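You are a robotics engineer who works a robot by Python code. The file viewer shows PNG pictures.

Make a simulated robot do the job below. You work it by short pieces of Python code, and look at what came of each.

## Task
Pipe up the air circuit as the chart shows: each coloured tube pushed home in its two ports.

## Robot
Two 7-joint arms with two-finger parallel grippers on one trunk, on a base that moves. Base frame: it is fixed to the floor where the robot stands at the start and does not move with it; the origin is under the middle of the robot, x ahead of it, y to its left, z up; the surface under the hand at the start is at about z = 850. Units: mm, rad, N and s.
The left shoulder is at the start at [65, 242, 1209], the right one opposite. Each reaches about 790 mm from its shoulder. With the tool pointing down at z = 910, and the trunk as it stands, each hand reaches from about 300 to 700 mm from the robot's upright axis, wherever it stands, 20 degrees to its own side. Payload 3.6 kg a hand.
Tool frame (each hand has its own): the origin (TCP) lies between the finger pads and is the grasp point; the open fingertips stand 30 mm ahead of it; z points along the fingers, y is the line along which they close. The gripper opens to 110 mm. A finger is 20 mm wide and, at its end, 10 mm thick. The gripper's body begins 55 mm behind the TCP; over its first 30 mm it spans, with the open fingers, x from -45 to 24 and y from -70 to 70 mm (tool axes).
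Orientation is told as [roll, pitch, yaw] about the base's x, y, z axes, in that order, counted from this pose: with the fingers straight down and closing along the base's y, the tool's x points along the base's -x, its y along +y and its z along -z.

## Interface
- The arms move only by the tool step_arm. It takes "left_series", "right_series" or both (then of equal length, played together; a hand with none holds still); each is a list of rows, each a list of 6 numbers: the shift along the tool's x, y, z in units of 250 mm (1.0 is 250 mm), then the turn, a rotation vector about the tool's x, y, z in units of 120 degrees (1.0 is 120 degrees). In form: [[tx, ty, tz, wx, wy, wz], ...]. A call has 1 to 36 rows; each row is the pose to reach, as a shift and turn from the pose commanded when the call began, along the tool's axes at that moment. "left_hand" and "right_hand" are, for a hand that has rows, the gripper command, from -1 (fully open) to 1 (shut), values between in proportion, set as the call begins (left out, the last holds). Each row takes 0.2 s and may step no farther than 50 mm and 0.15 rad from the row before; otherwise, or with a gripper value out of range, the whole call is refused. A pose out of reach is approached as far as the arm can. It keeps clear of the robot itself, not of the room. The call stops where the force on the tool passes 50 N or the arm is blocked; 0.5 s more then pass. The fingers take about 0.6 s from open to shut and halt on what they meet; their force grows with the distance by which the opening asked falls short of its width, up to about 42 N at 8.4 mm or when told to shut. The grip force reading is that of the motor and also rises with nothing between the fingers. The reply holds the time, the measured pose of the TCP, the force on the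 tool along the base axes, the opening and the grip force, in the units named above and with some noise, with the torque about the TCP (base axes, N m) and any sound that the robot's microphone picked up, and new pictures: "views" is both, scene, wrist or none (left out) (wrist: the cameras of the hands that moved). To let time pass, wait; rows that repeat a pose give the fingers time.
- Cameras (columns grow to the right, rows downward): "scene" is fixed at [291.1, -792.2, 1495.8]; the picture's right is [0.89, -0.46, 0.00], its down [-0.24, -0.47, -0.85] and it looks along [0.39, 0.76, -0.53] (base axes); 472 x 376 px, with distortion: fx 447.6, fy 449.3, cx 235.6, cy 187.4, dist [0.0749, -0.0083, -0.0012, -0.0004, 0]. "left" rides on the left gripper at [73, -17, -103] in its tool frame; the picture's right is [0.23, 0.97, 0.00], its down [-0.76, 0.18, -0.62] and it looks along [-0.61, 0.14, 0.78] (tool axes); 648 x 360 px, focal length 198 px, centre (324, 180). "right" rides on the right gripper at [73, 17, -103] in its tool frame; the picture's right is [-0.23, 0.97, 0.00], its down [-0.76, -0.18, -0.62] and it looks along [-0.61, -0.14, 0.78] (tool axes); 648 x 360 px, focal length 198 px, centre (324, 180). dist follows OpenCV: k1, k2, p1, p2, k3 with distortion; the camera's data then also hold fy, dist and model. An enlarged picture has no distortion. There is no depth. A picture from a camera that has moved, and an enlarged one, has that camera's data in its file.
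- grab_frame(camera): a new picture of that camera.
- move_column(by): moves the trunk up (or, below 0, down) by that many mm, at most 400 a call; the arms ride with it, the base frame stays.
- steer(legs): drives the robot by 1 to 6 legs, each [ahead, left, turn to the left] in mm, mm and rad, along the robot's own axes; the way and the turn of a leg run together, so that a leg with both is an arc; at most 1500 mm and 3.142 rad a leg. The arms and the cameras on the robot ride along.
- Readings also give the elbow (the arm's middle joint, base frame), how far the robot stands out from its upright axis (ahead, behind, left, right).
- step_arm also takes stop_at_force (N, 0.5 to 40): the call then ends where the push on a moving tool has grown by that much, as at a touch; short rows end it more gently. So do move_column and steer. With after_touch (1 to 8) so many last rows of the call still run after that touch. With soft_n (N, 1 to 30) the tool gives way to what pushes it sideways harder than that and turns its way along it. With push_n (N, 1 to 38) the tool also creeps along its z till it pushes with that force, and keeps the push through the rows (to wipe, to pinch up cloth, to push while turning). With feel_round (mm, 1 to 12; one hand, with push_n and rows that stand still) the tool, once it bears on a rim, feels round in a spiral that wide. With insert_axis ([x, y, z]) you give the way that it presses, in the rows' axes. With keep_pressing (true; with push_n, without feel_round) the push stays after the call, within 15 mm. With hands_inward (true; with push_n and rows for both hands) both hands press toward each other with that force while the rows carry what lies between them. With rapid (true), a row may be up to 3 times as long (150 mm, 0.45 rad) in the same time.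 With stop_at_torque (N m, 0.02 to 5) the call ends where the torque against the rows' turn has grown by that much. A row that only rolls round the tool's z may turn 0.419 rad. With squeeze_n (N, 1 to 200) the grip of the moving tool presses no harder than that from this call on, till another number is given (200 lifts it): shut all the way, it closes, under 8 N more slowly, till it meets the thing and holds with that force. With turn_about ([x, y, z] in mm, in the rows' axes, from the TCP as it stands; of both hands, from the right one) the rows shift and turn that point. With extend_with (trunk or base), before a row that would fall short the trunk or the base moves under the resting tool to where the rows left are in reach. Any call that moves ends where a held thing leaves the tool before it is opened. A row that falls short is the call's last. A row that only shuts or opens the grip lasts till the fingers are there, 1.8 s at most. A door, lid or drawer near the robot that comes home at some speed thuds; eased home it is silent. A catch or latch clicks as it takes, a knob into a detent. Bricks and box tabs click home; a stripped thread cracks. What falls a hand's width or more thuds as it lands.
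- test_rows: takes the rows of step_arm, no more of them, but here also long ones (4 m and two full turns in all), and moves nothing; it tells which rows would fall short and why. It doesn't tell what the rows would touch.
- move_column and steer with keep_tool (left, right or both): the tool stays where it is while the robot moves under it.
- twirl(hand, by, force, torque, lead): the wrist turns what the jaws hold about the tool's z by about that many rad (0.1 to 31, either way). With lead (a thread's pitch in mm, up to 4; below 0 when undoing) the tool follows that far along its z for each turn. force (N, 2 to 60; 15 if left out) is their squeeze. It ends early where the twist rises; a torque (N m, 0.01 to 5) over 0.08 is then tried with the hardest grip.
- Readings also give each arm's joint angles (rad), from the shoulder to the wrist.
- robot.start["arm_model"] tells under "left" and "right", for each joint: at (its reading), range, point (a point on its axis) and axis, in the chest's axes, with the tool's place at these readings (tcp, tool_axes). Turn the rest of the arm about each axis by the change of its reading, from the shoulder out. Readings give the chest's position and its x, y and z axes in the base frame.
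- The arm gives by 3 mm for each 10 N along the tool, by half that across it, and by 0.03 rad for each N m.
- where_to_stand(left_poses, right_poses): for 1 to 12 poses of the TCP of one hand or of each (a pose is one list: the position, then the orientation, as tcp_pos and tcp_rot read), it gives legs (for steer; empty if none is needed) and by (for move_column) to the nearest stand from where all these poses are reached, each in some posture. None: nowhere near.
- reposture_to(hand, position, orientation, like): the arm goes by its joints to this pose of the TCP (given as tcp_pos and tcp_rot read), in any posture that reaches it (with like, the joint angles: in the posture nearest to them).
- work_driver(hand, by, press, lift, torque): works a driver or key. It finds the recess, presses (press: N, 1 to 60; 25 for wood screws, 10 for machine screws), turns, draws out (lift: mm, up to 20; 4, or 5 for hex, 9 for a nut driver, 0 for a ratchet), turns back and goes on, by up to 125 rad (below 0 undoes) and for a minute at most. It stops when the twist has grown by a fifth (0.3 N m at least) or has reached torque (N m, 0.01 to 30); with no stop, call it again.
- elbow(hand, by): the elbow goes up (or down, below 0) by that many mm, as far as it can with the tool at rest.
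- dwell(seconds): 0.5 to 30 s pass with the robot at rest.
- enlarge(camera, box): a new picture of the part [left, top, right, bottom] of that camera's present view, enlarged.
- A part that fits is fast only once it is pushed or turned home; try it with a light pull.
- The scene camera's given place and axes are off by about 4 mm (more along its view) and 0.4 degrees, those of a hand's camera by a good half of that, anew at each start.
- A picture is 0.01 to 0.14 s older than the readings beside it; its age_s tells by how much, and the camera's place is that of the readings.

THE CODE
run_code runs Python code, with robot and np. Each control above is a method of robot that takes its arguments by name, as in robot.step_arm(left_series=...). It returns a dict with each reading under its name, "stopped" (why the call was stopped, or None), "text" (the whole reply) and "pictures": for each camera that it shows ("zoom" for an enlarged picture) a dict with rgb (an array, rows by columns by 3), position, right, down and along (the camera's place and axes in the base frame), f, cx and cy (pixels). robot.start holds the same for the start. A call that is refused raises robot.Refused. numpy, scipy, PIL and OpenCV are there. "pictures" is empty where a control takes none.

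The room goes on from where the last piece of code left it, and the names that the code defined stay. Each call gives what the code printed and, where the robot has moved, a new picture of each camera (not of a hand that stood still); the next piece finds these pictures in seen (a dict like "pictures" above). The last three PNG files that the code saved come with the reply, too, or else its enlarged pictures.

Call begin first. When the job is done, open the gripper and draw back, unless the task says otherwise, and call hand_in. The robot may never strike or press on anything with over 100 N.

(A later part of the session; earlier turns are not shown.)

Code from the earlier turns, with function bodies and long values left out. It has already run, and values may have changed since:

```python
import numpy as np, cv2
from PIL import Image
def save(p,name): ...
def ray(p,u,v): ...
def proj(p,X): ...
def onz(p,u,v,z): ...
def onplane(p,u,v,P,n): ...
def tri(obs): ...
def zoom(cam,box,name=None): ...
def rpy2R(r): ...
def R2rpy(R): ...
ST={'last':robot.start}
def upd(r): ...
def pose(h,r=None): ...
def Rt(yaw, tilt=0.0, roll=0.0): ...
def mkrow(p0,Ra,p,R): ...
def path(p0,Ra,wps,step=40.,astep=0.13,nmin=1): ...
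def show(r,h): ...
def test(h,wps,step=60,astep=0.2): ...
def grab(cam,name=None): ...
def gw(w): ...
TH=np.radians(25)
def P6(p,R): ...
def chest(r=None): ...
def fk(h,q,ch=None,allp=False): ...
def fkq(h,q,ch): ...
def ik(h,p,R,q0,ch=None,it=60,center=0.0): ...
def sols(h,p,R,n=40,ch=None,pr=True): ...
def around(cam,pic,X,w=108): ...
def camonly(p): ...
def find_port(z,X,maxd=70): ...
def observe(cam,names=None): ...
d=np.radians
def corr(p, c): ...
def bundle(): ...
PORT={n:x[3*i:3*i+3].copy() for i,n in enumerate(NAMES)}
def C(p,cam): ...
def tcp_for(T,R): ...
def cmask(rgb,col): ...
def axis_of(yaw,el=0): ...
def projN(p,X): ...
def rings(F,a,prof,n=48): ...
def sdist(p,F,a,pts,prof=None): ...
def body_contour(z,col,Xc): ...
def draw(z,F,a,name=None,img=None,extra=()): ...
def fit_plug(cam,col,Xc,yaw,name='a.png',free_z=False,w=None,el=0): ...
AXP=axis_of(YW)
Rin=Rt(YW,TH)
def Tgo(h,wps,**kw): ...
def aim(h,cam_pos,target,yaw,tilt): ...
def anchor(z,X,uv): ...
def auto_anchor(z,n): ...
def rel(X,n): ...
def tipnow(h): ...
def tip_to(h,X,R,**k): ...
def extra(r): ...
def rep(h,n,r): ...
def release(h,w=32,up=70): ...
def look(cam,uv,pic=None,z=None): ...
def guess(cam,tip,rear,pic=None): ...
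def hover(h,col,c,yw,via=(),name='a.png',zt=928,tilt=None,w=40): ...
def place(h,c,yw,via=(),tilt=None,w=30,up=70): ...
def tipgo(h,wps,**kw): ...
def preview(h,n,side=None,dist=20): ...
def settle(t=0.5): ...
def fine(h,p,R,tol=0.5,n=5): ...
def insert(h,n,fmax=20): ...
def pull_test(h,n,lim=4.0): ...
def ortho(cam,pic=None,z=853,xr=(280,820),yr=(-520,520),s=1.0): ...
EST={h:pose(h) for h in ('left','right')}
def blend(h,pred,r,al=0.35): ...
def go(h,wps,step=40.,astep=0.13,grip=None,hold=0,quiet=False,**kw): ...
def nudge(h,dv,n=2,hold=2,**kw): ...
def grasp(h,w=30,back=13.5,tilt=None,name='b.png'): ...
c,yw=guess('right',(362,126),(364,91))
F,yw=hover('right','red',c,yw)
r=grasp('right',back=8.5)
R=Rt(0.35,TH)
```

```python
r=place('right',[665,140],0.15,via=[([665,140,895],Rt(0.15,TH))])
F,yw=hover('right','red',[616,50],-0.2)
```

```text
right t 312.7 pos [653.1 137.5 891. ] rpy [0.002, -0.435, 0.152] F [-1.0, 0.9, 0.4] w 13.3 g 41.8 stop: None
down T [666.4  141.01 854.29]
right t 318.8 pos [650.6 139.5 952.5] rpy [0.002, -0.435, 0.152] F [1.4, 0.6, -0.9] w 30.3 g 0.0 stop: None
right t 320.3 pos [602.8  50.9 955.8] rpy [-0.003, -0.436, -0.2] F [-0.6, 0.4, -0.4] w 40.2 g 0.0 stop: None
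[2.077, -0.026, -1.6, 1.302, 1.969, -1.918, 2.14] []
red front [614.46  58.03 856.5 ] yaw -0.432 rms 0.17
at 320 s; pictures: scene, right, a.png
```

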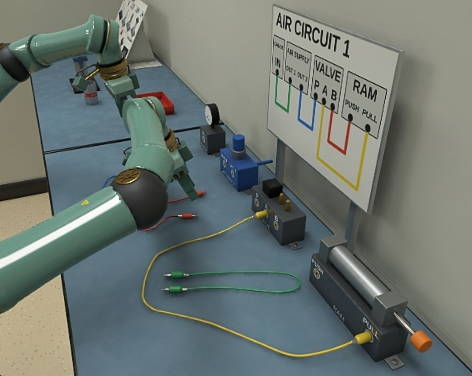

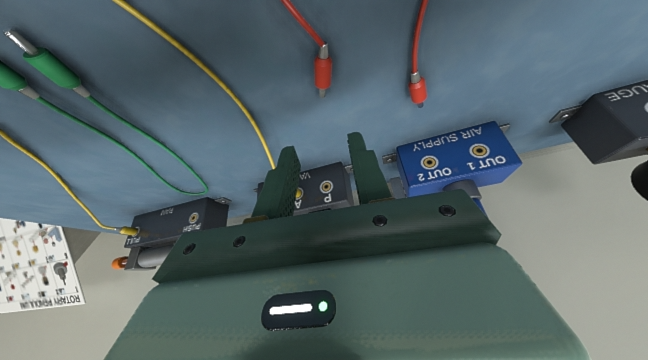

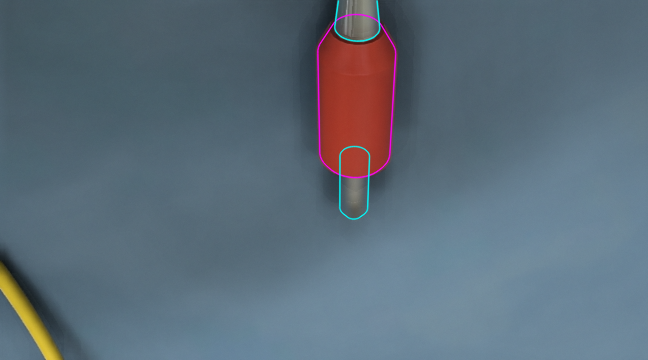

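```python
F,yw=hover('right','red',F-13*axis_of(yw),yw)
r=grasp('right')
def approach(h,n,via):
    r=tipgo(h,list(via)+[(PORT[n]-50*AXP+[0,0,12],Rin),(PORT[n]-28*AXP,Rin)],step=20,astep=0.08,hold=2)
    for s_ in (22,17,12,8,5):
        r=tipgo(h,[(PORT[n]-s_*AXP,Rin)],hold=2,quiet=True,stop_at_force=5); print('  ',rel(tipnow(h),n),r['stopped'])
n='PUSH'
if r:
    approach('right',n,[([640,20,940],Rt(-0.35,TH)),([650,-150,970],Rt(-0.2,TH)),([670,-260,940],Rin)])
    V=preview('right',n)
```

```text
right t 321.6 pos [592.5  68.3 956.3] rpy [-0.005, -0.44, -0.434] F [0.5, -0.1, -0.2] w 40.2 g 0.0 stop: None
[2.136, -0.148, -1.679, 1.183, 2.096, -1.983, 2.395] []
red front [614.88  57.24 856.5 ] yaw -0.436 rms 0.14
touch T [603.06  63.15 854.52] stopped True
right t 329.1 pos [591.6  68.  881.6] rpy [-0.001, -0.439, -0.429] F [0.7, -0.3, 2.8] w 13.5 g 41.7 stop: None
tip in tool [-25.87  -0.2   40.04]
right t 330.2 pos [591.5  68.  907.1] rpy [0.0, -0.436, -0.439] F [0.5, 0.1, -0.3] w 13.5 g 41.7 stop: None
right t 335.8 pos [ 672.5 -268.4  913.4] rpy [0.0, -0.435, -0.073] F [-0.4, 0.0, -0.3] w 13.5 g 42.2 stop: None
   [-21.09  -0.12  -1.44] None
   [-17.5   -1.41  -0.19] None
   [-11.1    1.79  -0.08] None
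   [-7.33 -0.78  0.82] None
   [-4.36  1.13  0.92] None
anchor shift px [0.08 0.37]
tip rel [-4.36  1.13  0.92]
at 340 s; pictures: scene, right, b.png, v_right.png, v_scene.png
```

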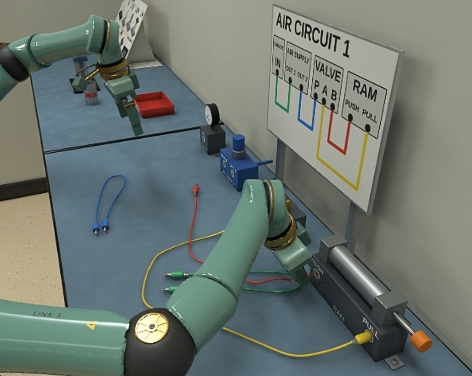

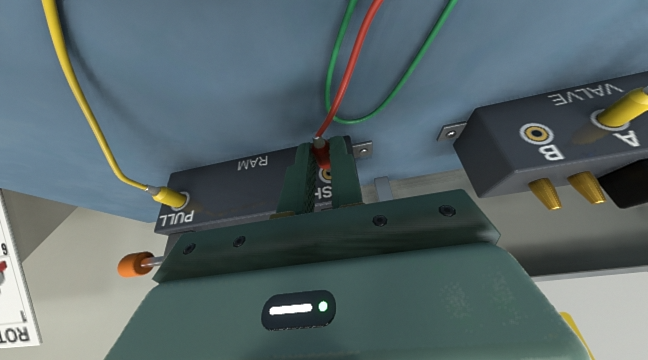

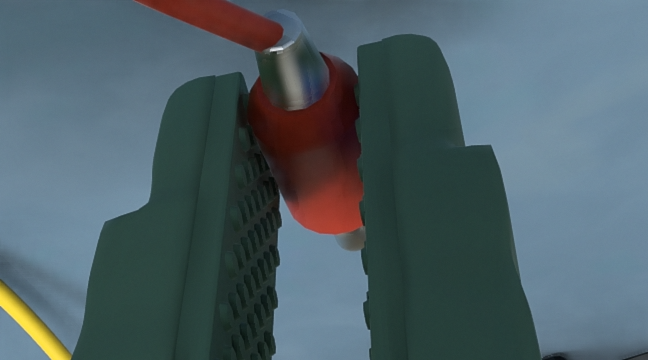

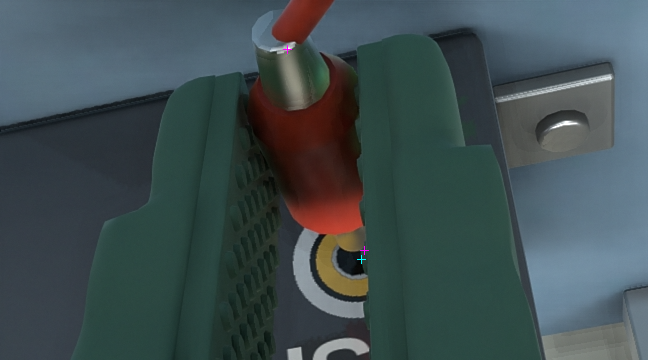

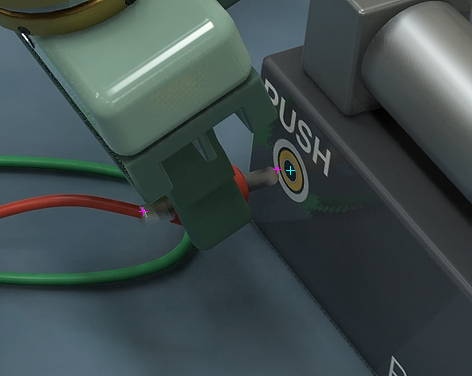

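```python
r=nudge('right',[0,0,0.4],n=1)
ok=insert('right',n)
zoom('right',[270,130,378,190],'a.png')
if ok:
    pull_test('right',n); release('right')
    r=go('right',[([560,-150,1040],Rt(0.2,d(5)))],hold=4,grip=-1)
    ps=C(grab('scene'),'scene'); zoom('scene',around('scene',ps,PORT[n]-20*AXP,79),'b.png')
    Image.fromarray(ortho('left')).save('c.png')
```

```text
tip [-2.46 -0.14 -0.18] F [-0.65  0.66 -0.3 ] rot [0.001, -0.434, -0.072] w 13.5 []
tip [-1.59  0.32  0.42] F [-0.06 -0.61  0.2 ] rot [0.001, -0.434, -0.072] w 13.5 []
tip [ 0.28  0.76 -0.18] F [ 0.91 -0.14 -0.2 ] rot [0.001, -0.434, -0.072] w 13.5 []
tip [ 1.55 -0.55  0.44] F [-0.39 -3.03  2.3 ] rot [-0.001, -0.437, -0.072] w 13.5 []
tip [ 3.89 -0.68  0.62] F [-2.39 -1.67  1.2 ] rot [0.0, -0.434, -0.073] w 13.5 []
tip [ 5.41 -1.14  0.15] F [-3.76 -2.07  0.4 ] rot [-0.003, -0.43, -0.072] w 13.5 []
tip [5.62 0.27 0.95] F [-2.48 -1.78  0.5 ] rot [-0.003, -0.43, -0.072] w 13.5 []
tip [ 8.66 -0.19  1.65] F [-5.79 -1.81 -1.4 ] rot [0.0, -0.43, -0.072] w 13.5 []
tip [ 7.75 -0.01  0.49] F [-9.3  -0.35 -1.1 ] rot [-0.002, -0.426, -0.069] w 13.5 []
tip [ 8.25 -0.07  0.49] F [-11.22  -1.59   0.5 ] rot [-0.002, -0.426, -0.069] w 13.5 []
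tip [10.03 -0.54  0.35] F [-14.02  -0.18  -0.9 ] rot [0.0, -0.42, -0.071] w 13.5 []
tip [13.85 -1.06  1.07] F [-9.69 -0.48 -1.8 ] rot [0.0, -0.423, -0.073] w 13.5 ['heard: snap']
tip [14.57 -0.04  0.03] F [-13.87  -0.97  -1.  ] rot [0.0, -0.422, -0.069] w 13.5 []
tip [14.61 -0.04  0.05] F [-17.42  -0.32  -2.6 ] rot [-0.001, -0.42, -0.068] w 13.5 []
tip [14.58 -0.07 -0.05] F [-26.17  -1.33   0.2 ] rot [-0.001, -0.415, -0.069] w 13.5 []
snap heard: True
pull test: depth before 14.6
tip [14.1  -0.39 -0.02] F [5.37 0.68 0.9 ] rot [-0.001, -0.438, -0.07] w 13.5 []
right t 366.3 pos [ 714.1 -273.5  914.3] rpy [0.0, -0.437, -0.072] F [0.6, -0.2, 0.1] w 32.4 g 0.1 stop: None
right t 369.5 pos [ 685.5 -270.3  977.9] rpy [0.0, -0.437, -0.072] F [0.4, 0.0, 0.1] w 32.4 g 0.0 stop: None
right t 371.3 pos [ 560.5 -149.7 1039.4] rpy [0.0, -0.096, 0.196] F [0.1, 0.2, -0.9] w 109.4 g 0.1 stop: None
at 371 s; pictures: scene, right, a.png, b.png, c.png
```

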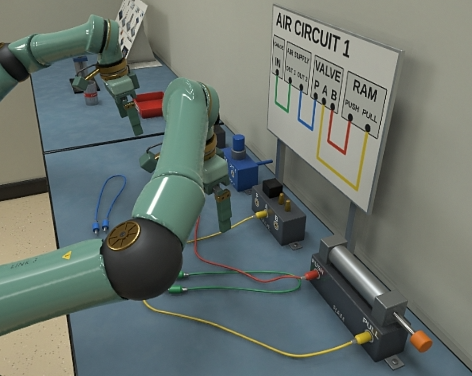

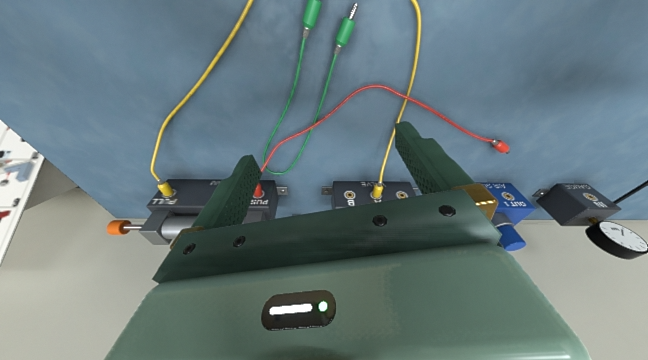

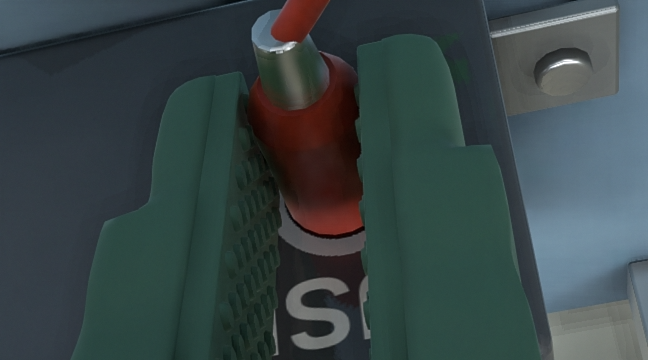

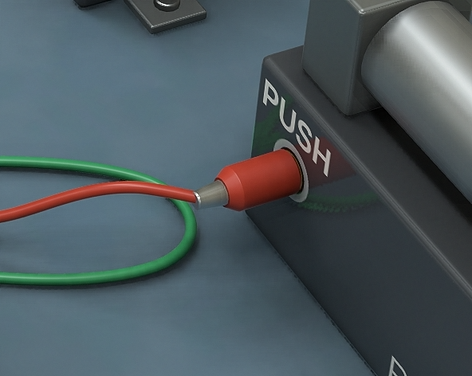

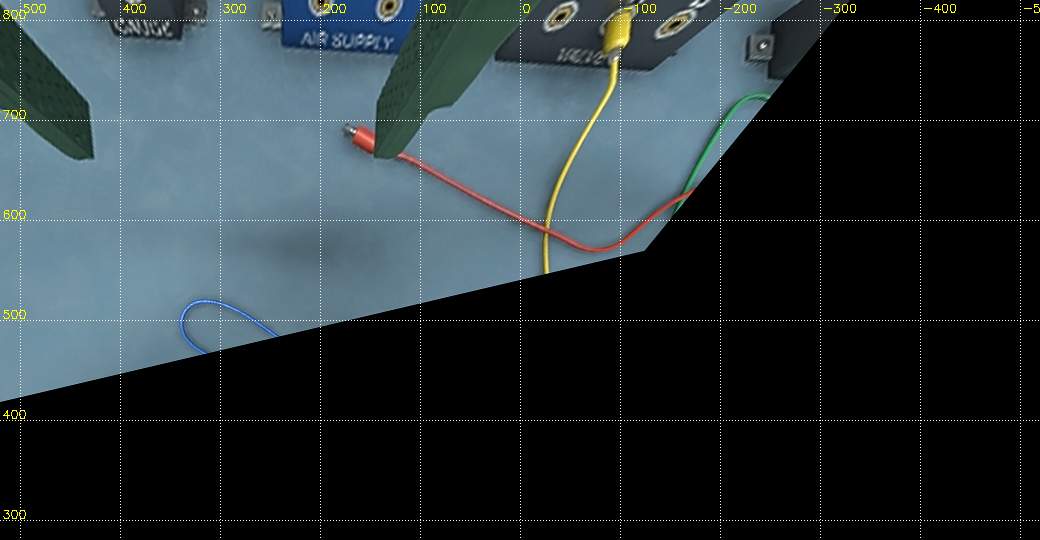

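```python
c,yw=guess('right',(510,152),(491,141))
r=go('left',[([520,380,1060],Rt(0,d(10)))],hold=1)
R=Rt(yw,TH); print(ik('right',tcp_for([*c[:2],855],R),R,ST['last']['right_joint angles'],center=0.3))
F,yw=hover('right','red',c,yw,via=[([620,50,1000],Rt(0.7,TH))])
```

```text
guess [675.76 155.8  856.5 ] yaw 1.08 len 53
left t 372.8 pos [ 517.6  380.  1059.6] rpy [0.003, -0.182, 0.0] F [0.0, -0.2, -0.5] w 110.0 g 0.1 stop: None
(array([ 1.77, -0.38, -1.15,  0.4 ,  1.7 , -1.49,  0.07]), np.float64(4.43961293735052e-13), array([ 402.06, -101.38, 1039.76]))
right t 375.7 pos [668.  145.8 957. ] rpy [-0.002, -0.439, 1.084] F [0.5, -0.1, 0.2] w 40.3 g 0.0 stop: None
[1.97, -0.41, -1.321, 0.302, 2.025, -1.571, 0.084] []
red front [682.03 165.77 856.5 ] yaw 1.006 rms 0.12
at 376 s; pictures: scene, right, left, a.png
```

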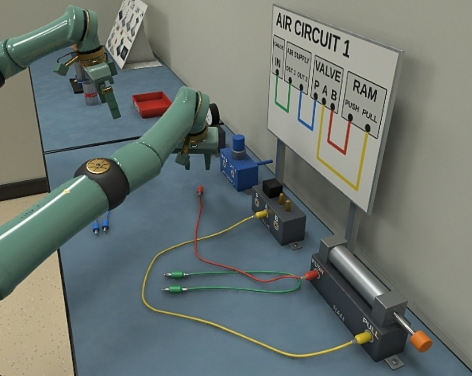

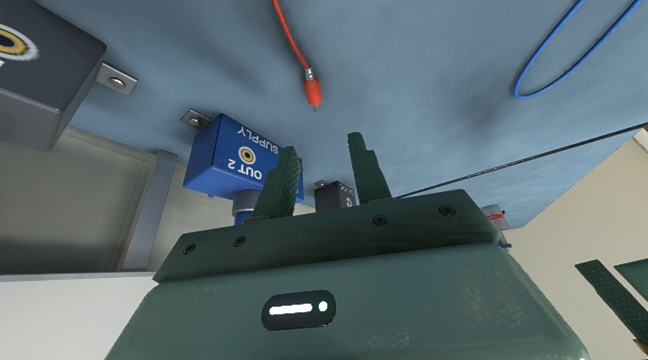

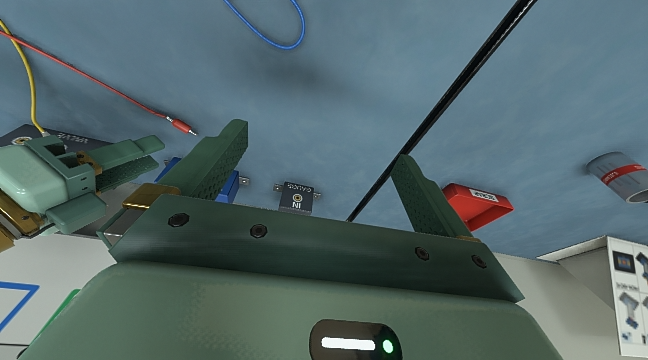

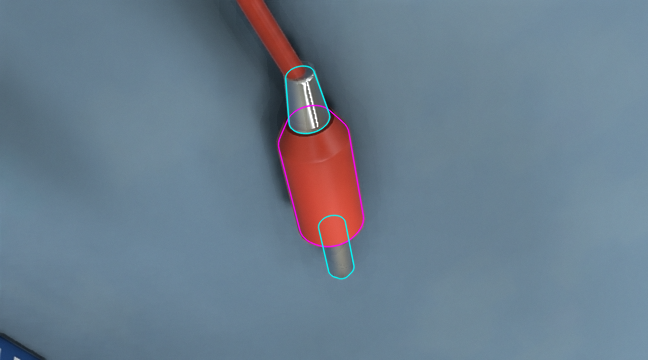

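```python
R=Rt(yw,TH); T=F-13.5*axis_of(yw); T[2]=853
t=test('right',[(tcp_for(T,R),R)],step=10)
r=grasp('right') if 'every row' in t['text'] else None
n='B'
if r:
    approach('right',n,[([680,120,940],Rt(0.9,TH)),([690,0,960],Rt(0.4,TH)),([690,-100,940],Rin)])
    V=preview('right',n)
```

```text
8 every row is in reach
touch T [674.73 153.24 854.77] stopped True
right t 382.9 pos [668.8 143.6 882.4] rpy [0.003, -0.433, 1.004] F [0.3, 0.3, 0.2] w 13.5 g 42.1 stop: None
tip in tool [-25.96   0.3   40.48]
right t 384.0 pos [669.4 142.7 906.3] rpy [0.003, -0.432, 1.004] F [-0.1, 0.8, -0.8] w 13.5 g 41.5 stop: None
right t 389.1 pos [ 683.7 -100.2  913.5] rpy [-0.002, -0.441, -0.069] F [-0.7, -0.8, 0.3] w 13.5 g 42.1 stop: None
   [-22.4    0.06  -1.2 ] None
   [-17.46  -0.3    0.4 ] None
   [-11.97   0.02  -0.54] None
   [-7.54  0.52 -0.22] None
   [-5.02 -0.31  0.17] None
tip rel [-5.02 -0.31  0.17]
at 393 s; pictures: scene, right, b.png, v_right.png, v_scene.png
```

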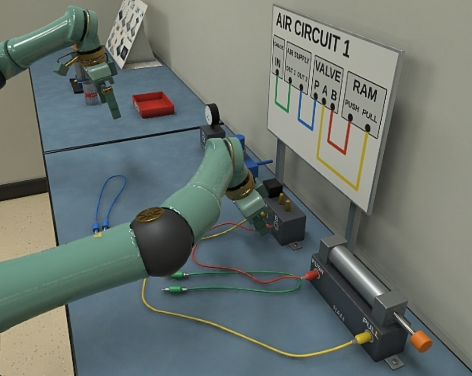

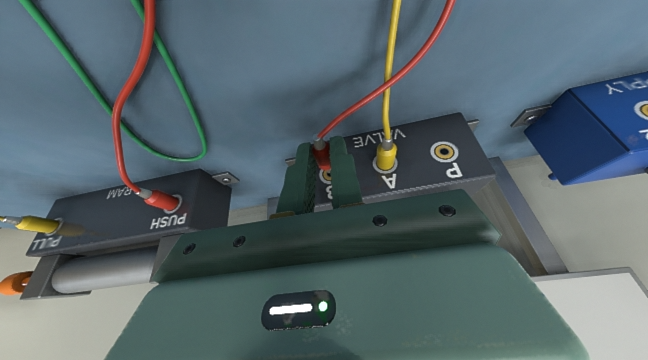

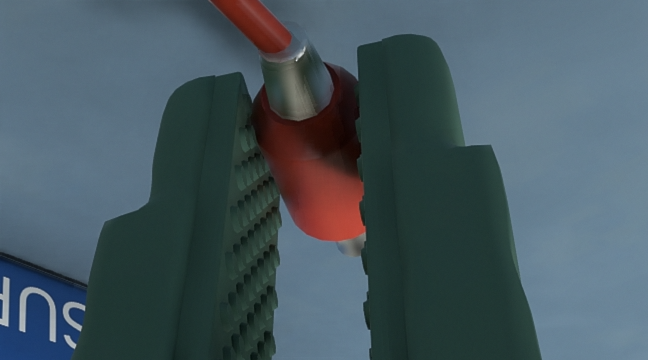

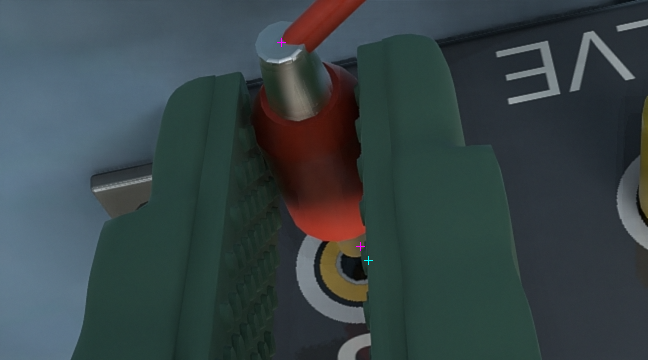

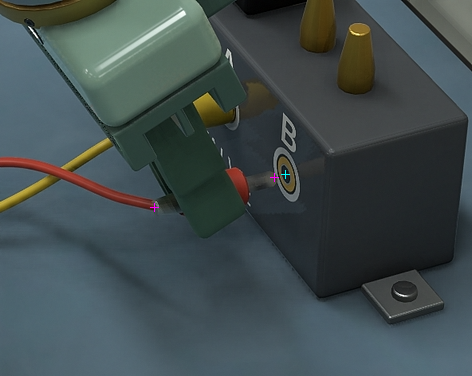

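```python
ok=insert('right',n)
zoom('right',[270,130,378,190],'a.png')
if ok:
    pull_test('right',n); release('right')
    r=go('right',[([470,-150,1060],Rt(0.2,d(0)))],hold=4,grip=-1)
    ps=C(grab('scene'),'scene'); zoom('scene',around('scene',ps,PORT[n]-20*AXP,79),'b.png')
    Image.fromarray(ortho('right')).save('c.png')
```

```text
tip [-4.09 -0.75  0.27] F [ 0.61 -0.06 -0.8 ] rot [0.003, -0.43, -0.071] w 13.5 []
tip [-2.79 -0.76 -0.73] F [ 0.75 -0.65 -0.1 ] rot [0.003, -0.43, -0.071] w 13.5 []
tip [ 1.21 -0.58  1.47] F [0.3  0.02 0.4 ] rot [0.003, -0.43, -0.071] w 13.5 []
tip [0.35 0.24 0.64] F [-0.33 -1.03  2.1 ] rot [0.002, -0.434, -0.073] w 13.5 []
tip [ 1.59 -1.33  0.01] F [-2.5  -0.08  1.3 ] rot [0.002, -0.431, -0.072] w 13.5 []
tip [ 5.91 -0.51  0.97] F [-3.14 -0.92 -0.4 ] rot [0.0, -0.43, -0.072] w 13.5 []
tip [ 6.11 -0.06  1.02] F [-3.12 -1.32  1.4 ] rot [0.003, -0.431, -0.074] w 13.5 []
tip [ 6.33 -0.35  1.05] F [-7.34 -1.12  0.7 ] rot [0.004, -0.427, -0.073] w 13.5 []
tip [ 7.01 -0.44  0.01] F [-8.96 -0.83  0.3 ] rot [0.002, -0.426, -0.072] w 13.5 []
tip [ 7.48 -0.41  0.07] F [-9.38 -2.06  0.3 ] rot [0.002, -0.425, -0.072] w 13.5 []
tip [10.77 -0.14  2.57] F [-10.01  -0.2   -1.2 ] rot [0.003, -0.425, -0.072] w 13.5 []
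tip [13.33  0.5   1.17] F [-9.64 -1.18  0.3 ] rot [0.002, -0.425, -0.072] w 13.5 ['heard: snap']
tip [13.58  0.65  1.19] F [-13.45  -1.24  -0.3 ] rot [0.003, -0.423, -0.07] w 13.5 []
tip [13.54  0.67  1.19] F [-20.16  -4.12  -0.9 ] rot [0.002, -0.418, -0.071] w 13.5 []
snap heard: True
pull test: depth before 13.5
tip [13.63  0.68  1.32] F [ 5.33 -0.23  2.  ] rot [0.003, -0.441, -0.071] w 13.5 []
right t 415.7 pos [ 723.3 -103.1  915.6] rpy [0.003, -0.435, -0.073] F [0.1, -0.2, -0.1] w 32.5 g 0.0 stop: None
right t 419.1 pos [ 694.7 -100.9  978.4] rpy [0.005, -0.433, -0.073] F [0.4, 0.5, 0.9] w 32.5 g 0.0 stop: None
right t 421.4 pos [ 472.1 -150.7 1057.8] rpy [0.002, -0.004, 0.2] F [0.3, -0.1, -0.3] w 109.9 g 0.0 stop: None
at 421 s; pictures: scene, right, a.png, b.png, c.png
```

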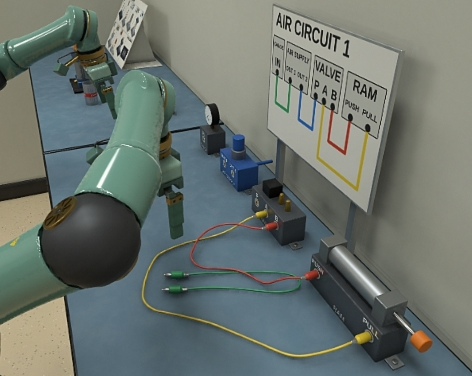

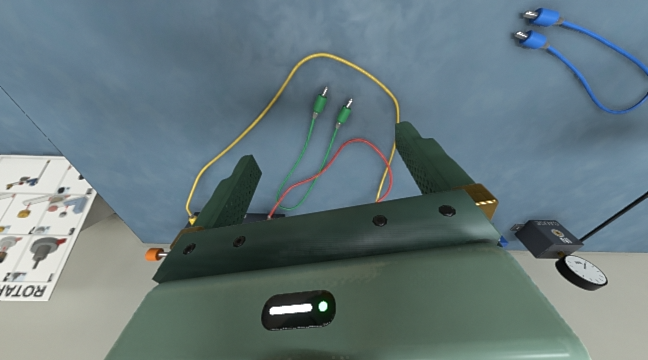

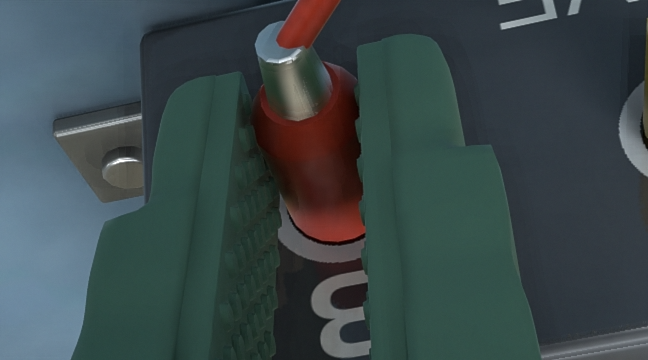

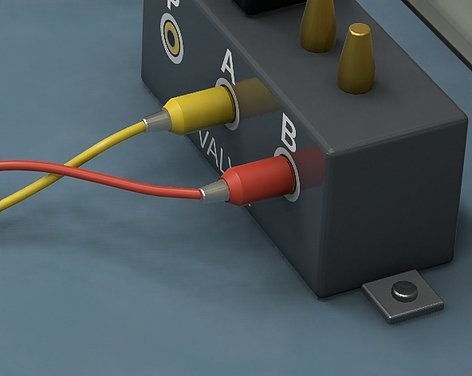

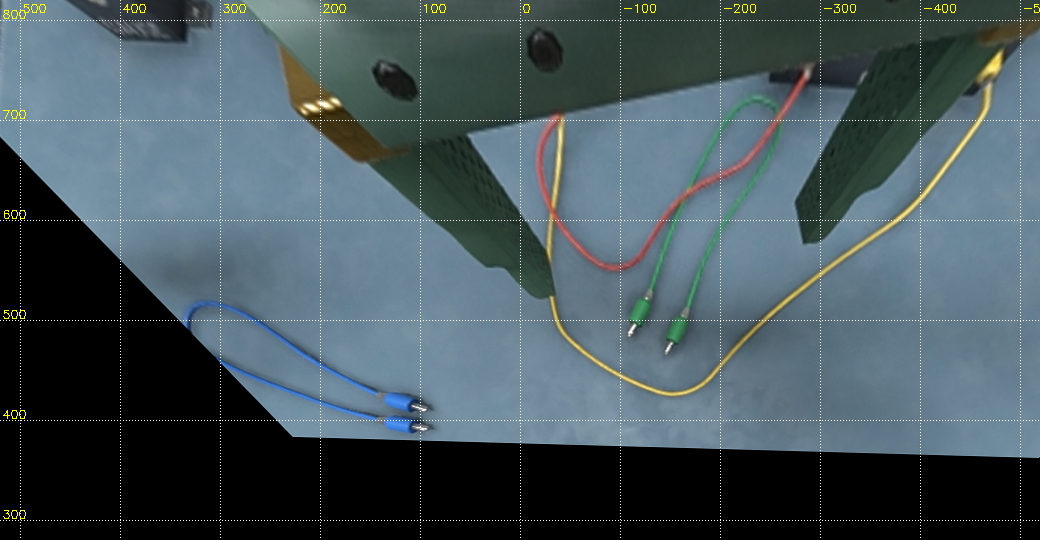

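```python
c,yw=guess('right',(352,98),(338,128))
T10=d(10)
wps=[(tcp_for([520,-150,990],Rt(1.4,T10)),Rt(1.4,T10)),(tcp_for([*c[:2],928],Rt(yw,T10)),Rt(yw,T10)),(tcp_for([*c[:2],852],Rt(yw,T10)),Rt(yw,T10))]
t=test('right',wps)
if 'every row' in t['text']:
    F,yw=hover('right','green',c,yw,via=[([520,-150,990],Rt(1.4,T10))],tilt=T10)
```

```text
guess [ 505.81 -117.71  856.5 ] yaw 2.74 len 51
16 every row is in reach
right t 426.5 pos [ 511.2 -120.7  956.3] rpy [-0.003, -0.175, 2.739] F [-0.5, 0.1, -0.9] w 40.7 g 0.2 stop: None
[1.871, 0.532, -1.265, 1.698, 2.69, -2.377, -0.618] []
green front [ 497.77 -116.83  856.5 ] yaw 2.703 rms 0.18
at 427 s; pictures: scene, right, a.png
```

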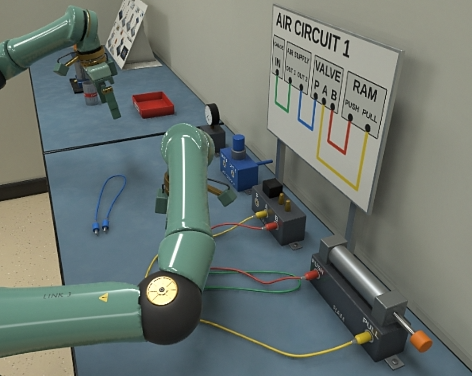

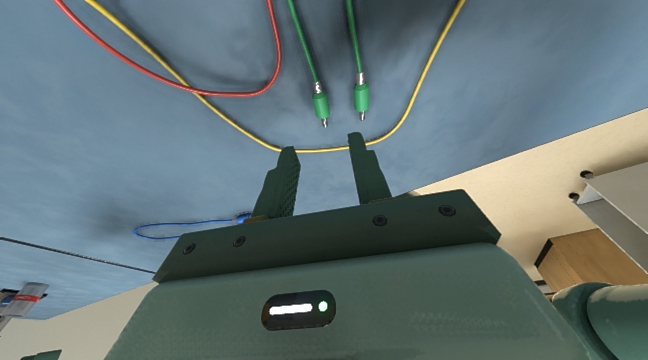

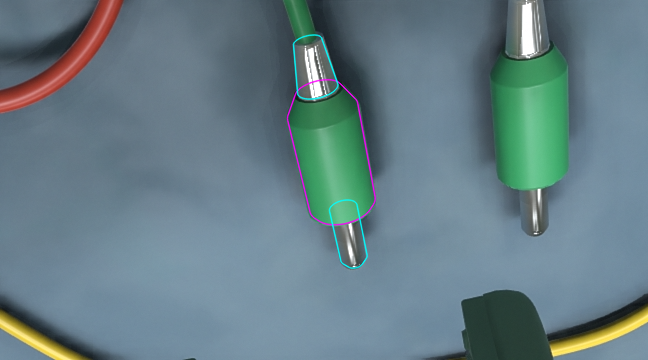

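```python
r=grasp('right',tilt=T10,back=12)
if r:
    r=place('right',[590,70],0.55,tilt=T10,via=[([465,-70,890],Rt(2.2,T10)),([475,0,895],Rt(1.4,T10)),([580,65,895],Rt(0.55,T10))])
    r=go('right',[([470,-100,1060],Rt(0.6,0))],hold=4,grip=-1)
    Image.fromarray(ortho('right')).save('c.png')
```

```text
touch T [ 507.54 -122.24  852.14] stopped True
right t 434.5 pos [ 513.2 -123.3  883.2] rpy [0.001, -0.172, 2.701] F [-0.4, 0.1, -0.5] w 13.6 g 41.8 stop: None
tip in tool [-26.21   0.16  30.93]
right t 435.6 pos [ 512.9 -124.1  907.2] rpy [-0.001, -0.172, 2.701] F [0.2, -0.9, -1.1] w 13.6 g 42.0 stop: None
right t 442.5 pos [584.7  67.  891.8] rpy [0.004, -0.175, 0.555] F [0.4, 0.7, 0.9] w 13.6 g 41.7 stop: None
down T [589.25  69.64 852.47]
right t 448.8 pos [583.9  66.4 952.4] rpy [-0.001, -0.176, 0.548] F [0.1, 0.4, -0.5] w 30.7 g 0.0 stop: None
right t 450.9 pos [ 472.7  -98.7 1059.9] rpy [0.003, 0.003, 0.6] F [0.7, 0.5, -0.6] w 109.5 g 0.1 stop: None
at 451 s; pictures: scene, right, b.png, c.png
```

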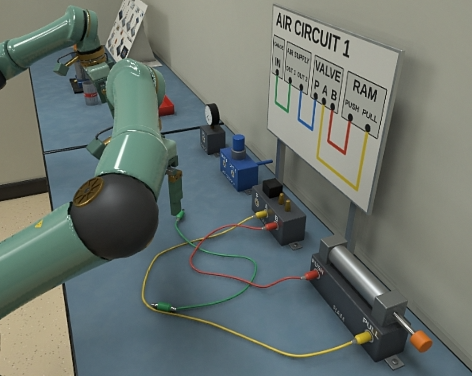

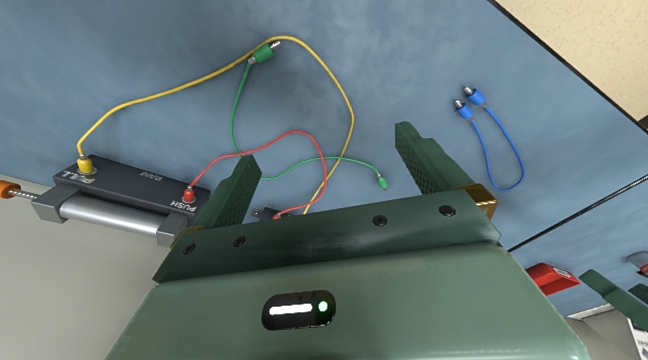

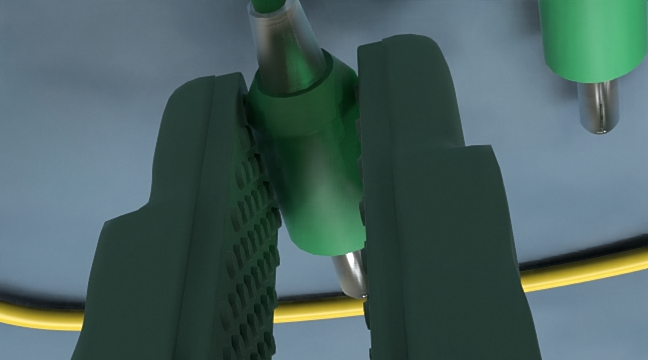

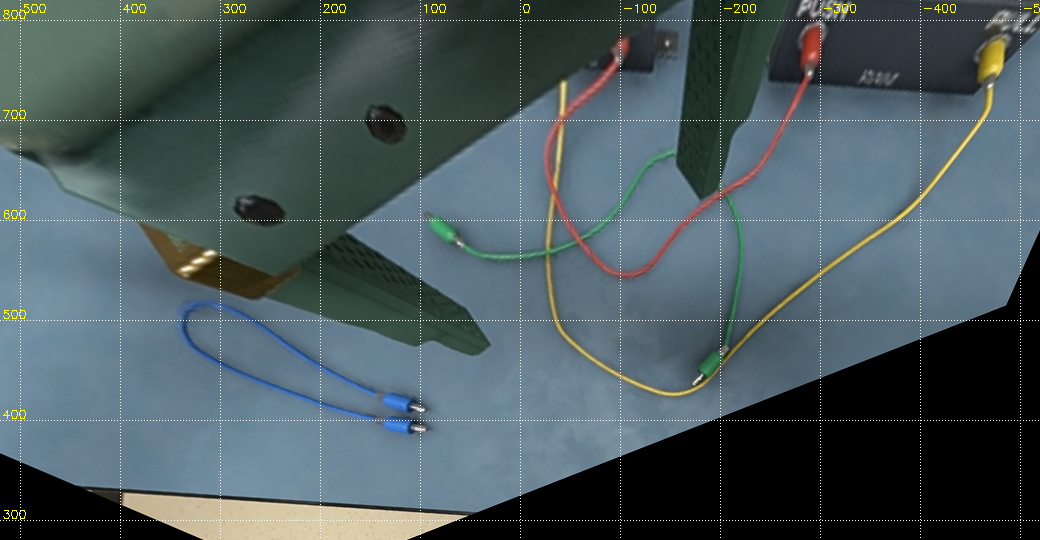

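```python
c,yw=guess('right',(279,43),(248,62))
F,yw=hover('right','green',c,yw,via=[([480,-170,990],Rt(1.4,T10))],tilt=T10)
```

```text
guess [ 455.21 -189.27  856.5 ] yaw 2.38 len 50
right t 454.8 pos [ 459.3 -192.4  959.4] rpy [-0.002, -0.176, 2.387] F [-0.8, -0.9, -0.1] w 40.3 g 0.1 stop: None
[1.808, 0.834, -1.159, 2.004, 2.737, -2.347, -0.276] []
green front [ 446.47 -184.1   856.5 ] yaw 2.414 rms 0.21
at 455 s; pictures: scene, right, a.png
```

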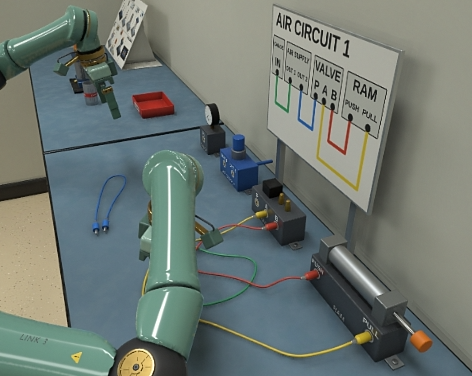

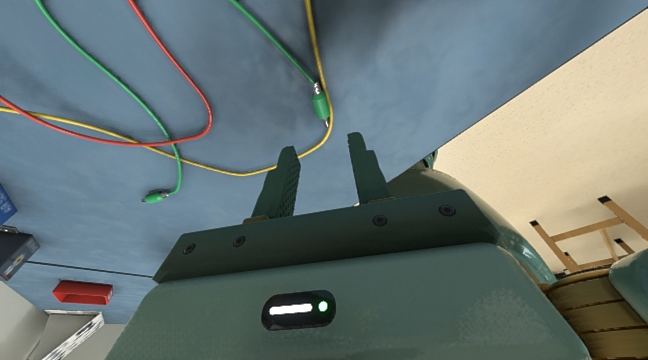

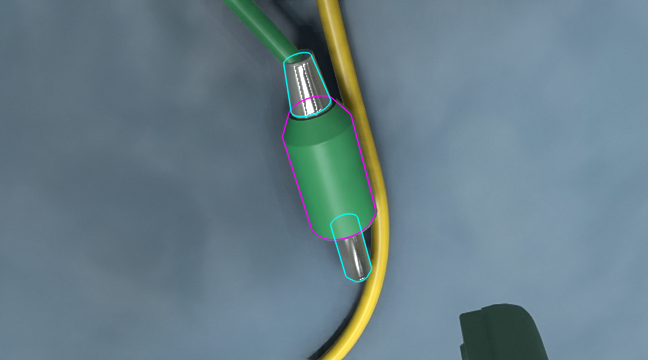

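```python
h='right'; a=axis_of(yw); R=Rt(yw,0); T=F-12*a
for z_ in (890,875,866,860):
    T[2]=z_; r=Tgo(h,[(T,R)],grip=gw(34),hold=2,step=20,quiet=True)
T[2]=846; r=go(h,[(tcp_for(T,R),R)],step=1.5,stop_at_force=3,quiet=True)
p,Rm=pose(h); Tm=p+30*Rm[:,2]; print('touch T',Tm,bool(r['stopped']))
T[2]=Tm[2]; EST[h]=(tcp_for(T,R),R)
zoom(h,[260,105,390,190],'a.png')
r=nudge(h,[0,0,4.4],n=1,hold=2); show(r,h)
r=nudge(h,np.zeros(3),n=1,hold=3,right_hand=1); show(r,h)
zoom(h,[260,105,390,190],'b.png')
r=nudge(h,[0,0,20],n=3,hold=2); show(r,h)
zoom(h,[260,105,390,190],'c.png');
```

```text
touch T [ 455.75 -192.55  850.2 ] True
right t 461.5 pos [ 455.9 -191.5  884.3] rpy [0.002, -0.005, 2.414] F [0.5, 0.5, 0.3] w 34.1 g 0.1 stop: None
right t 462.6 pos [ 455.7 -191.7  884.2] rpy [0.004, -0.005, 2.414] F [-0.2, 0.1, 0.7] w 13.4 g 42.1 stop: None
right t 463.9 pos [ 456.  -193.   903.5] rpy [0.004, -0.005, 2.414] F [-0.2, -1.0, -0.5] w 13.4 g 42.0 stop: None
at 464 s; pictures: scene, right, a.png, b.png, c.png
```

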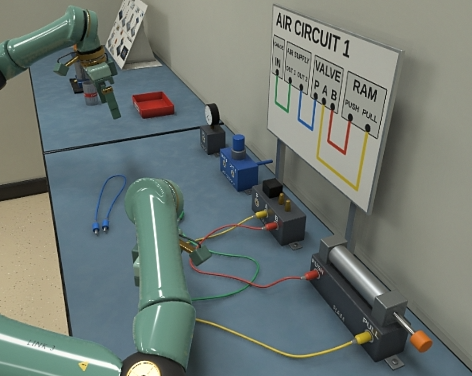

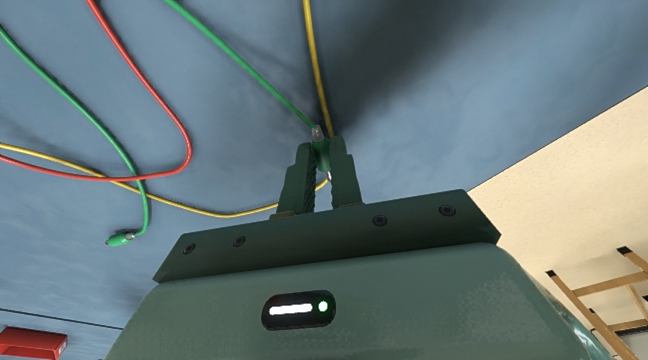

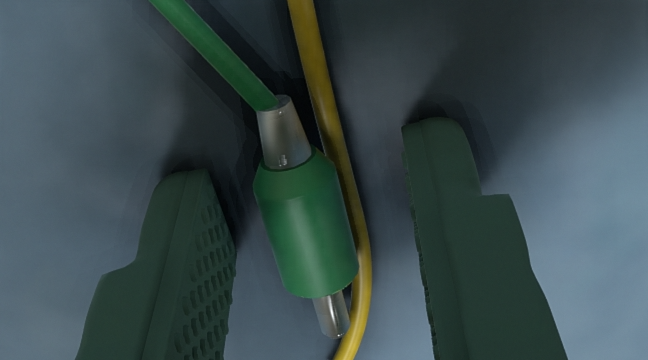

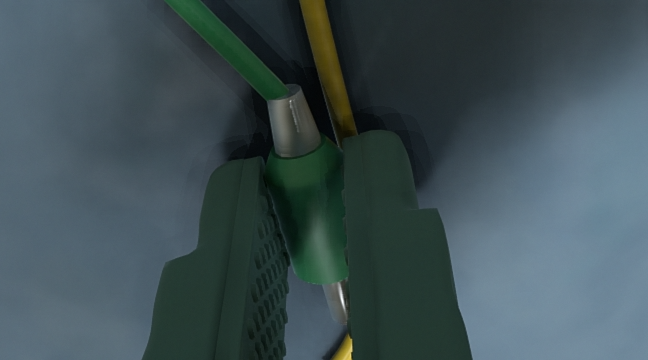

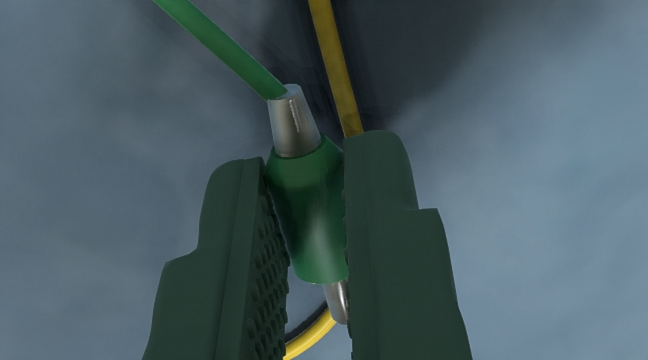

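```python
r=place('right',[545,165],0.95,tilt=0.,via=[([440,-120,885],Rt(2.0,0)),([455,-10,885],Rt(1.5,0)),([500,100,885],Rt(1.15,0))])
r=go('right',[([470,-60,1060],Rt(0.6,0))],hold=4,grip=-1)
Image.fromarray(ortho('right')).save('c.png')
r=go('right',[([540,-430,1050],Rt(0,d(20)))],hold=1)
r=go('left',[([480,170,1060],Rt(0,0))],hold=4)
Image.fromarray(ortho('left')).save('b.png')
```

```text
! ['right hand out of reach, approached as far as the arm can: row 23 (row 23: joint 2 at its end (1 is at the shoulder); short by 7.0 mm and 0.017 rad)']
right t 469.0 pos [543.1 159.  913.9] rpy [0.002, -0.001, 0.961] F [-0.3, 0.3, 0.6] w 13.4 g 41.7 stop: None
  ! ['right hand out of reach, approached as far as the arm can: row 17 (row 17: joint 2 at its end (1 is at the shoulder); short by 3.0 mm and 0.0 rad)']
down T [543.43 160.75 860.9 ]
  ! ['right hand out of reach, approached as far as the arm can: row 4 (row 4: joint 2 at its end (1 is at the shoulder); short by 13.0 mm and 0.0 rad)']
right t 475.8 pos [542.7 157.7 925.4] rpy [-0.007, -0.011, 0.937] F [0.3, -1.3, -1.2] w 30.3 g 0.1 stop: None
right t 478.0 pos [ 471.3  -58.2 1058.5] rpy [-0.002, 0.006, 0.606] F [-0.7, -0.4, -0.5] w 110.0 g 0.1 stop: None
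right t 480.6 pos [ 541.  -431.1 1051. ] rpy [-0.001, -0.35, 0.004] F [-0.4, 0.3, -0.5] w 110.0 g 0.0 stop: None
left t 482.7 pos [ 477.7  171.1 1058.4] rpy [0.007, -0.008, 0.002] F [-0.4, -0.3, -0.4] w 110.0 g 0.1 stop: None
at 483 s; pictures: scene, right, left, c.png, b.png
```

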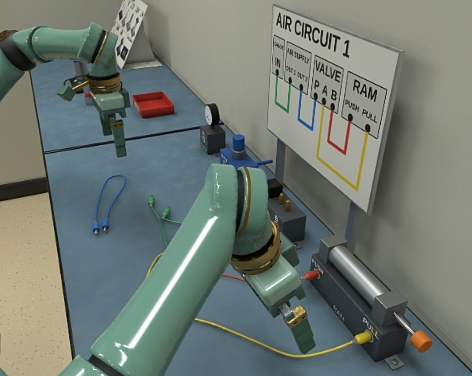

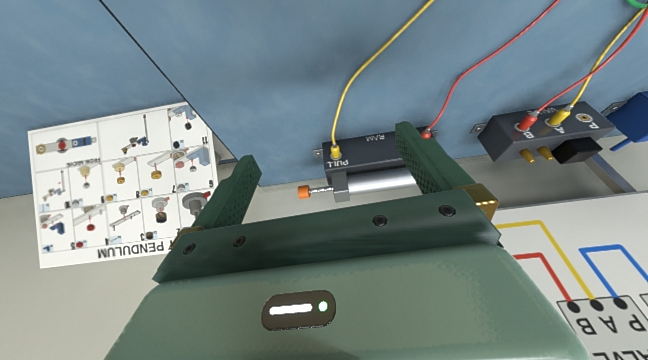

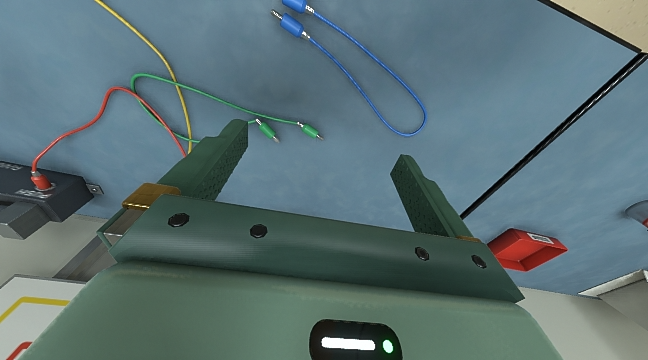

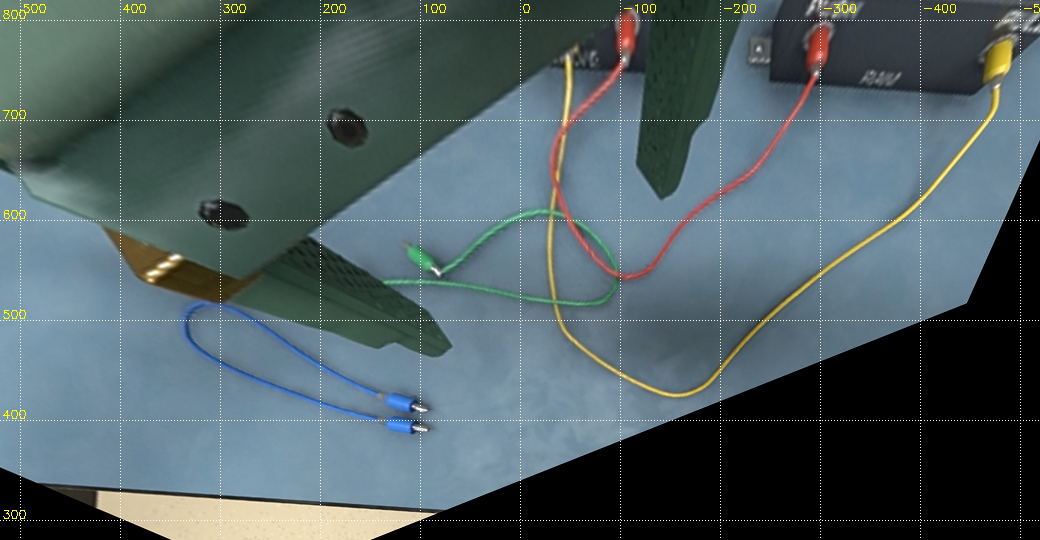

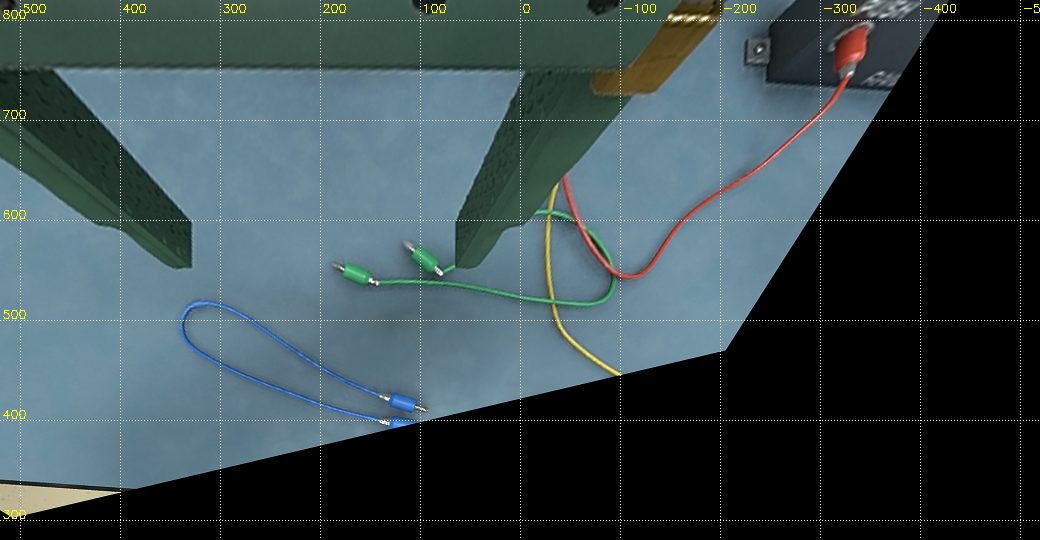

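```python
c,yw=guess('left',(324,139),(301,124))
R=Rt(yw,TH)
print(ik('left',tcp_for([*c[:2],855],R),R,ST['last']['left_joint angles'],center=0.3))
t=test('left',[(tcp_for([*c[:2],928],R),R),(tcp_for([*c[:2],853],R),R)],step=30)
c1,yw1=guess('left',(279,141),(257,121)); R1=Rt(yw1,TH)
t1=test('left',[(tcp_for([*c1[:2],928],R1),R1),(tcp_for([*c1[:2],853],R1),R1)],step=30)
```

```text
guess [545.27 169.19 856.5 ] yaw 1.18 len 45
(array([ 2.43,  0.3 , -2.24,  1.82,  2.23, -1.63,  2.98]), np.float64(0.0), array([ 394.13,  310.95, 1190.82]))
10 every row is in reach
guess [560.99  99.13 856.5 ] yaw 0.93 len 45
9 every row is in reach
at 483 s; pictures: scene
```

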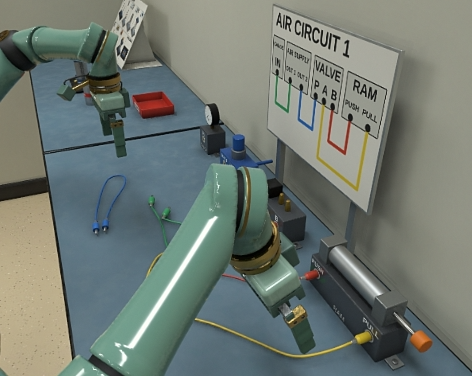

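```python
F,yw=hover('left','green',c,yw)
R=Rt(yw,TH); T=F-13.5*axis_of(yw); T[2]=853
t=test('left',[(tcp_for(T,R),R)],step=10)
```

```text
left t 485.6 pos [539.6 158.  955.6] rpy [-0.003, -0.436, 1.183] F [0.8, -0.6, -0.8] w 39.8 g 0.0 stop: None
[2.499, 0.354, -2.11, 1.782, 2.4, -1.852, 2.991] []
green front [549.14 174.62 856.5 ] yaw 1.176 rms 0.19
8 every row is in reach
at 486 s; pictures: scene, left, a.png
```

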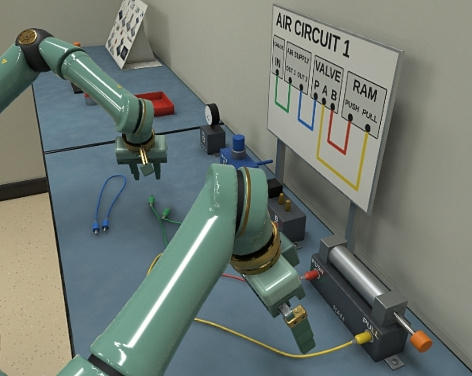

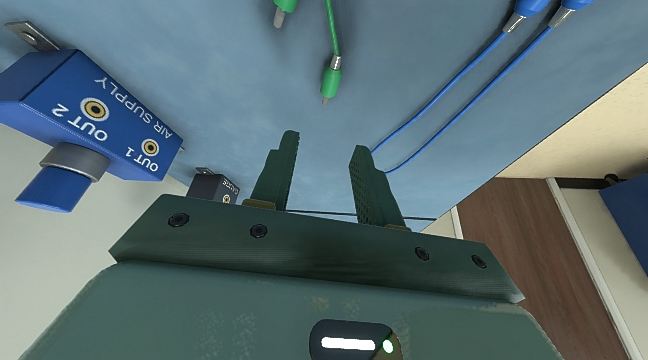

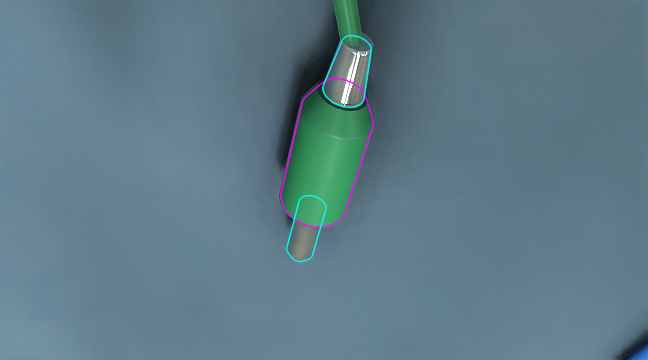

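```python
r=grasp('left'); n='IN'
if r:
    R1=Rt(0.9,TH);R2=Rt(0.4,TH)
    approach('left',n,[([590,330,895],R1),([650,400,905],R2)])
    V=preview('left',n)
    print(ST['last']['left_joint angles'])
```

```text
touch T [544.   161.23 854.61] stopped True
left t 493.4 pos [540.1 149.  881.7] rpy [0.001, -0.436, 1.18] F [1.0, 0.6, 1.3] w 13.1 g 41.9 stop: None
tip in tool [-26.62   0.85  40.34]
left t 494.5 pos [540.4 150.4 907.5] rpy [0.0, -0.437, 1.17] F [-0.2, 0.1, -0.5] w 13.1 g 41.8 stop: None
left t 499.9 pos [717.2 380.6 913.8] rpy [0.006, -0.44, -0.075] F [0.0, 0.5, 0.2] w 13.1 g 41.9 stop: None
   [-23.52  -1.33  -0.46] None
   [-16.39  -0.13   0.94] None
   [-12.74  -0.06   0.79] None
   [-8.09 -2.12 -1.11] None
   [-3.99  0.88 -0.61] None
tip rel [-3.99  0.88 -0.61]
[2.065, 0.733, -1.796, 1.007, 2.028, -1.339, 0.583]
at 504 s; pictures: scene, left, b.png, v_left.png, v_scene.png
```

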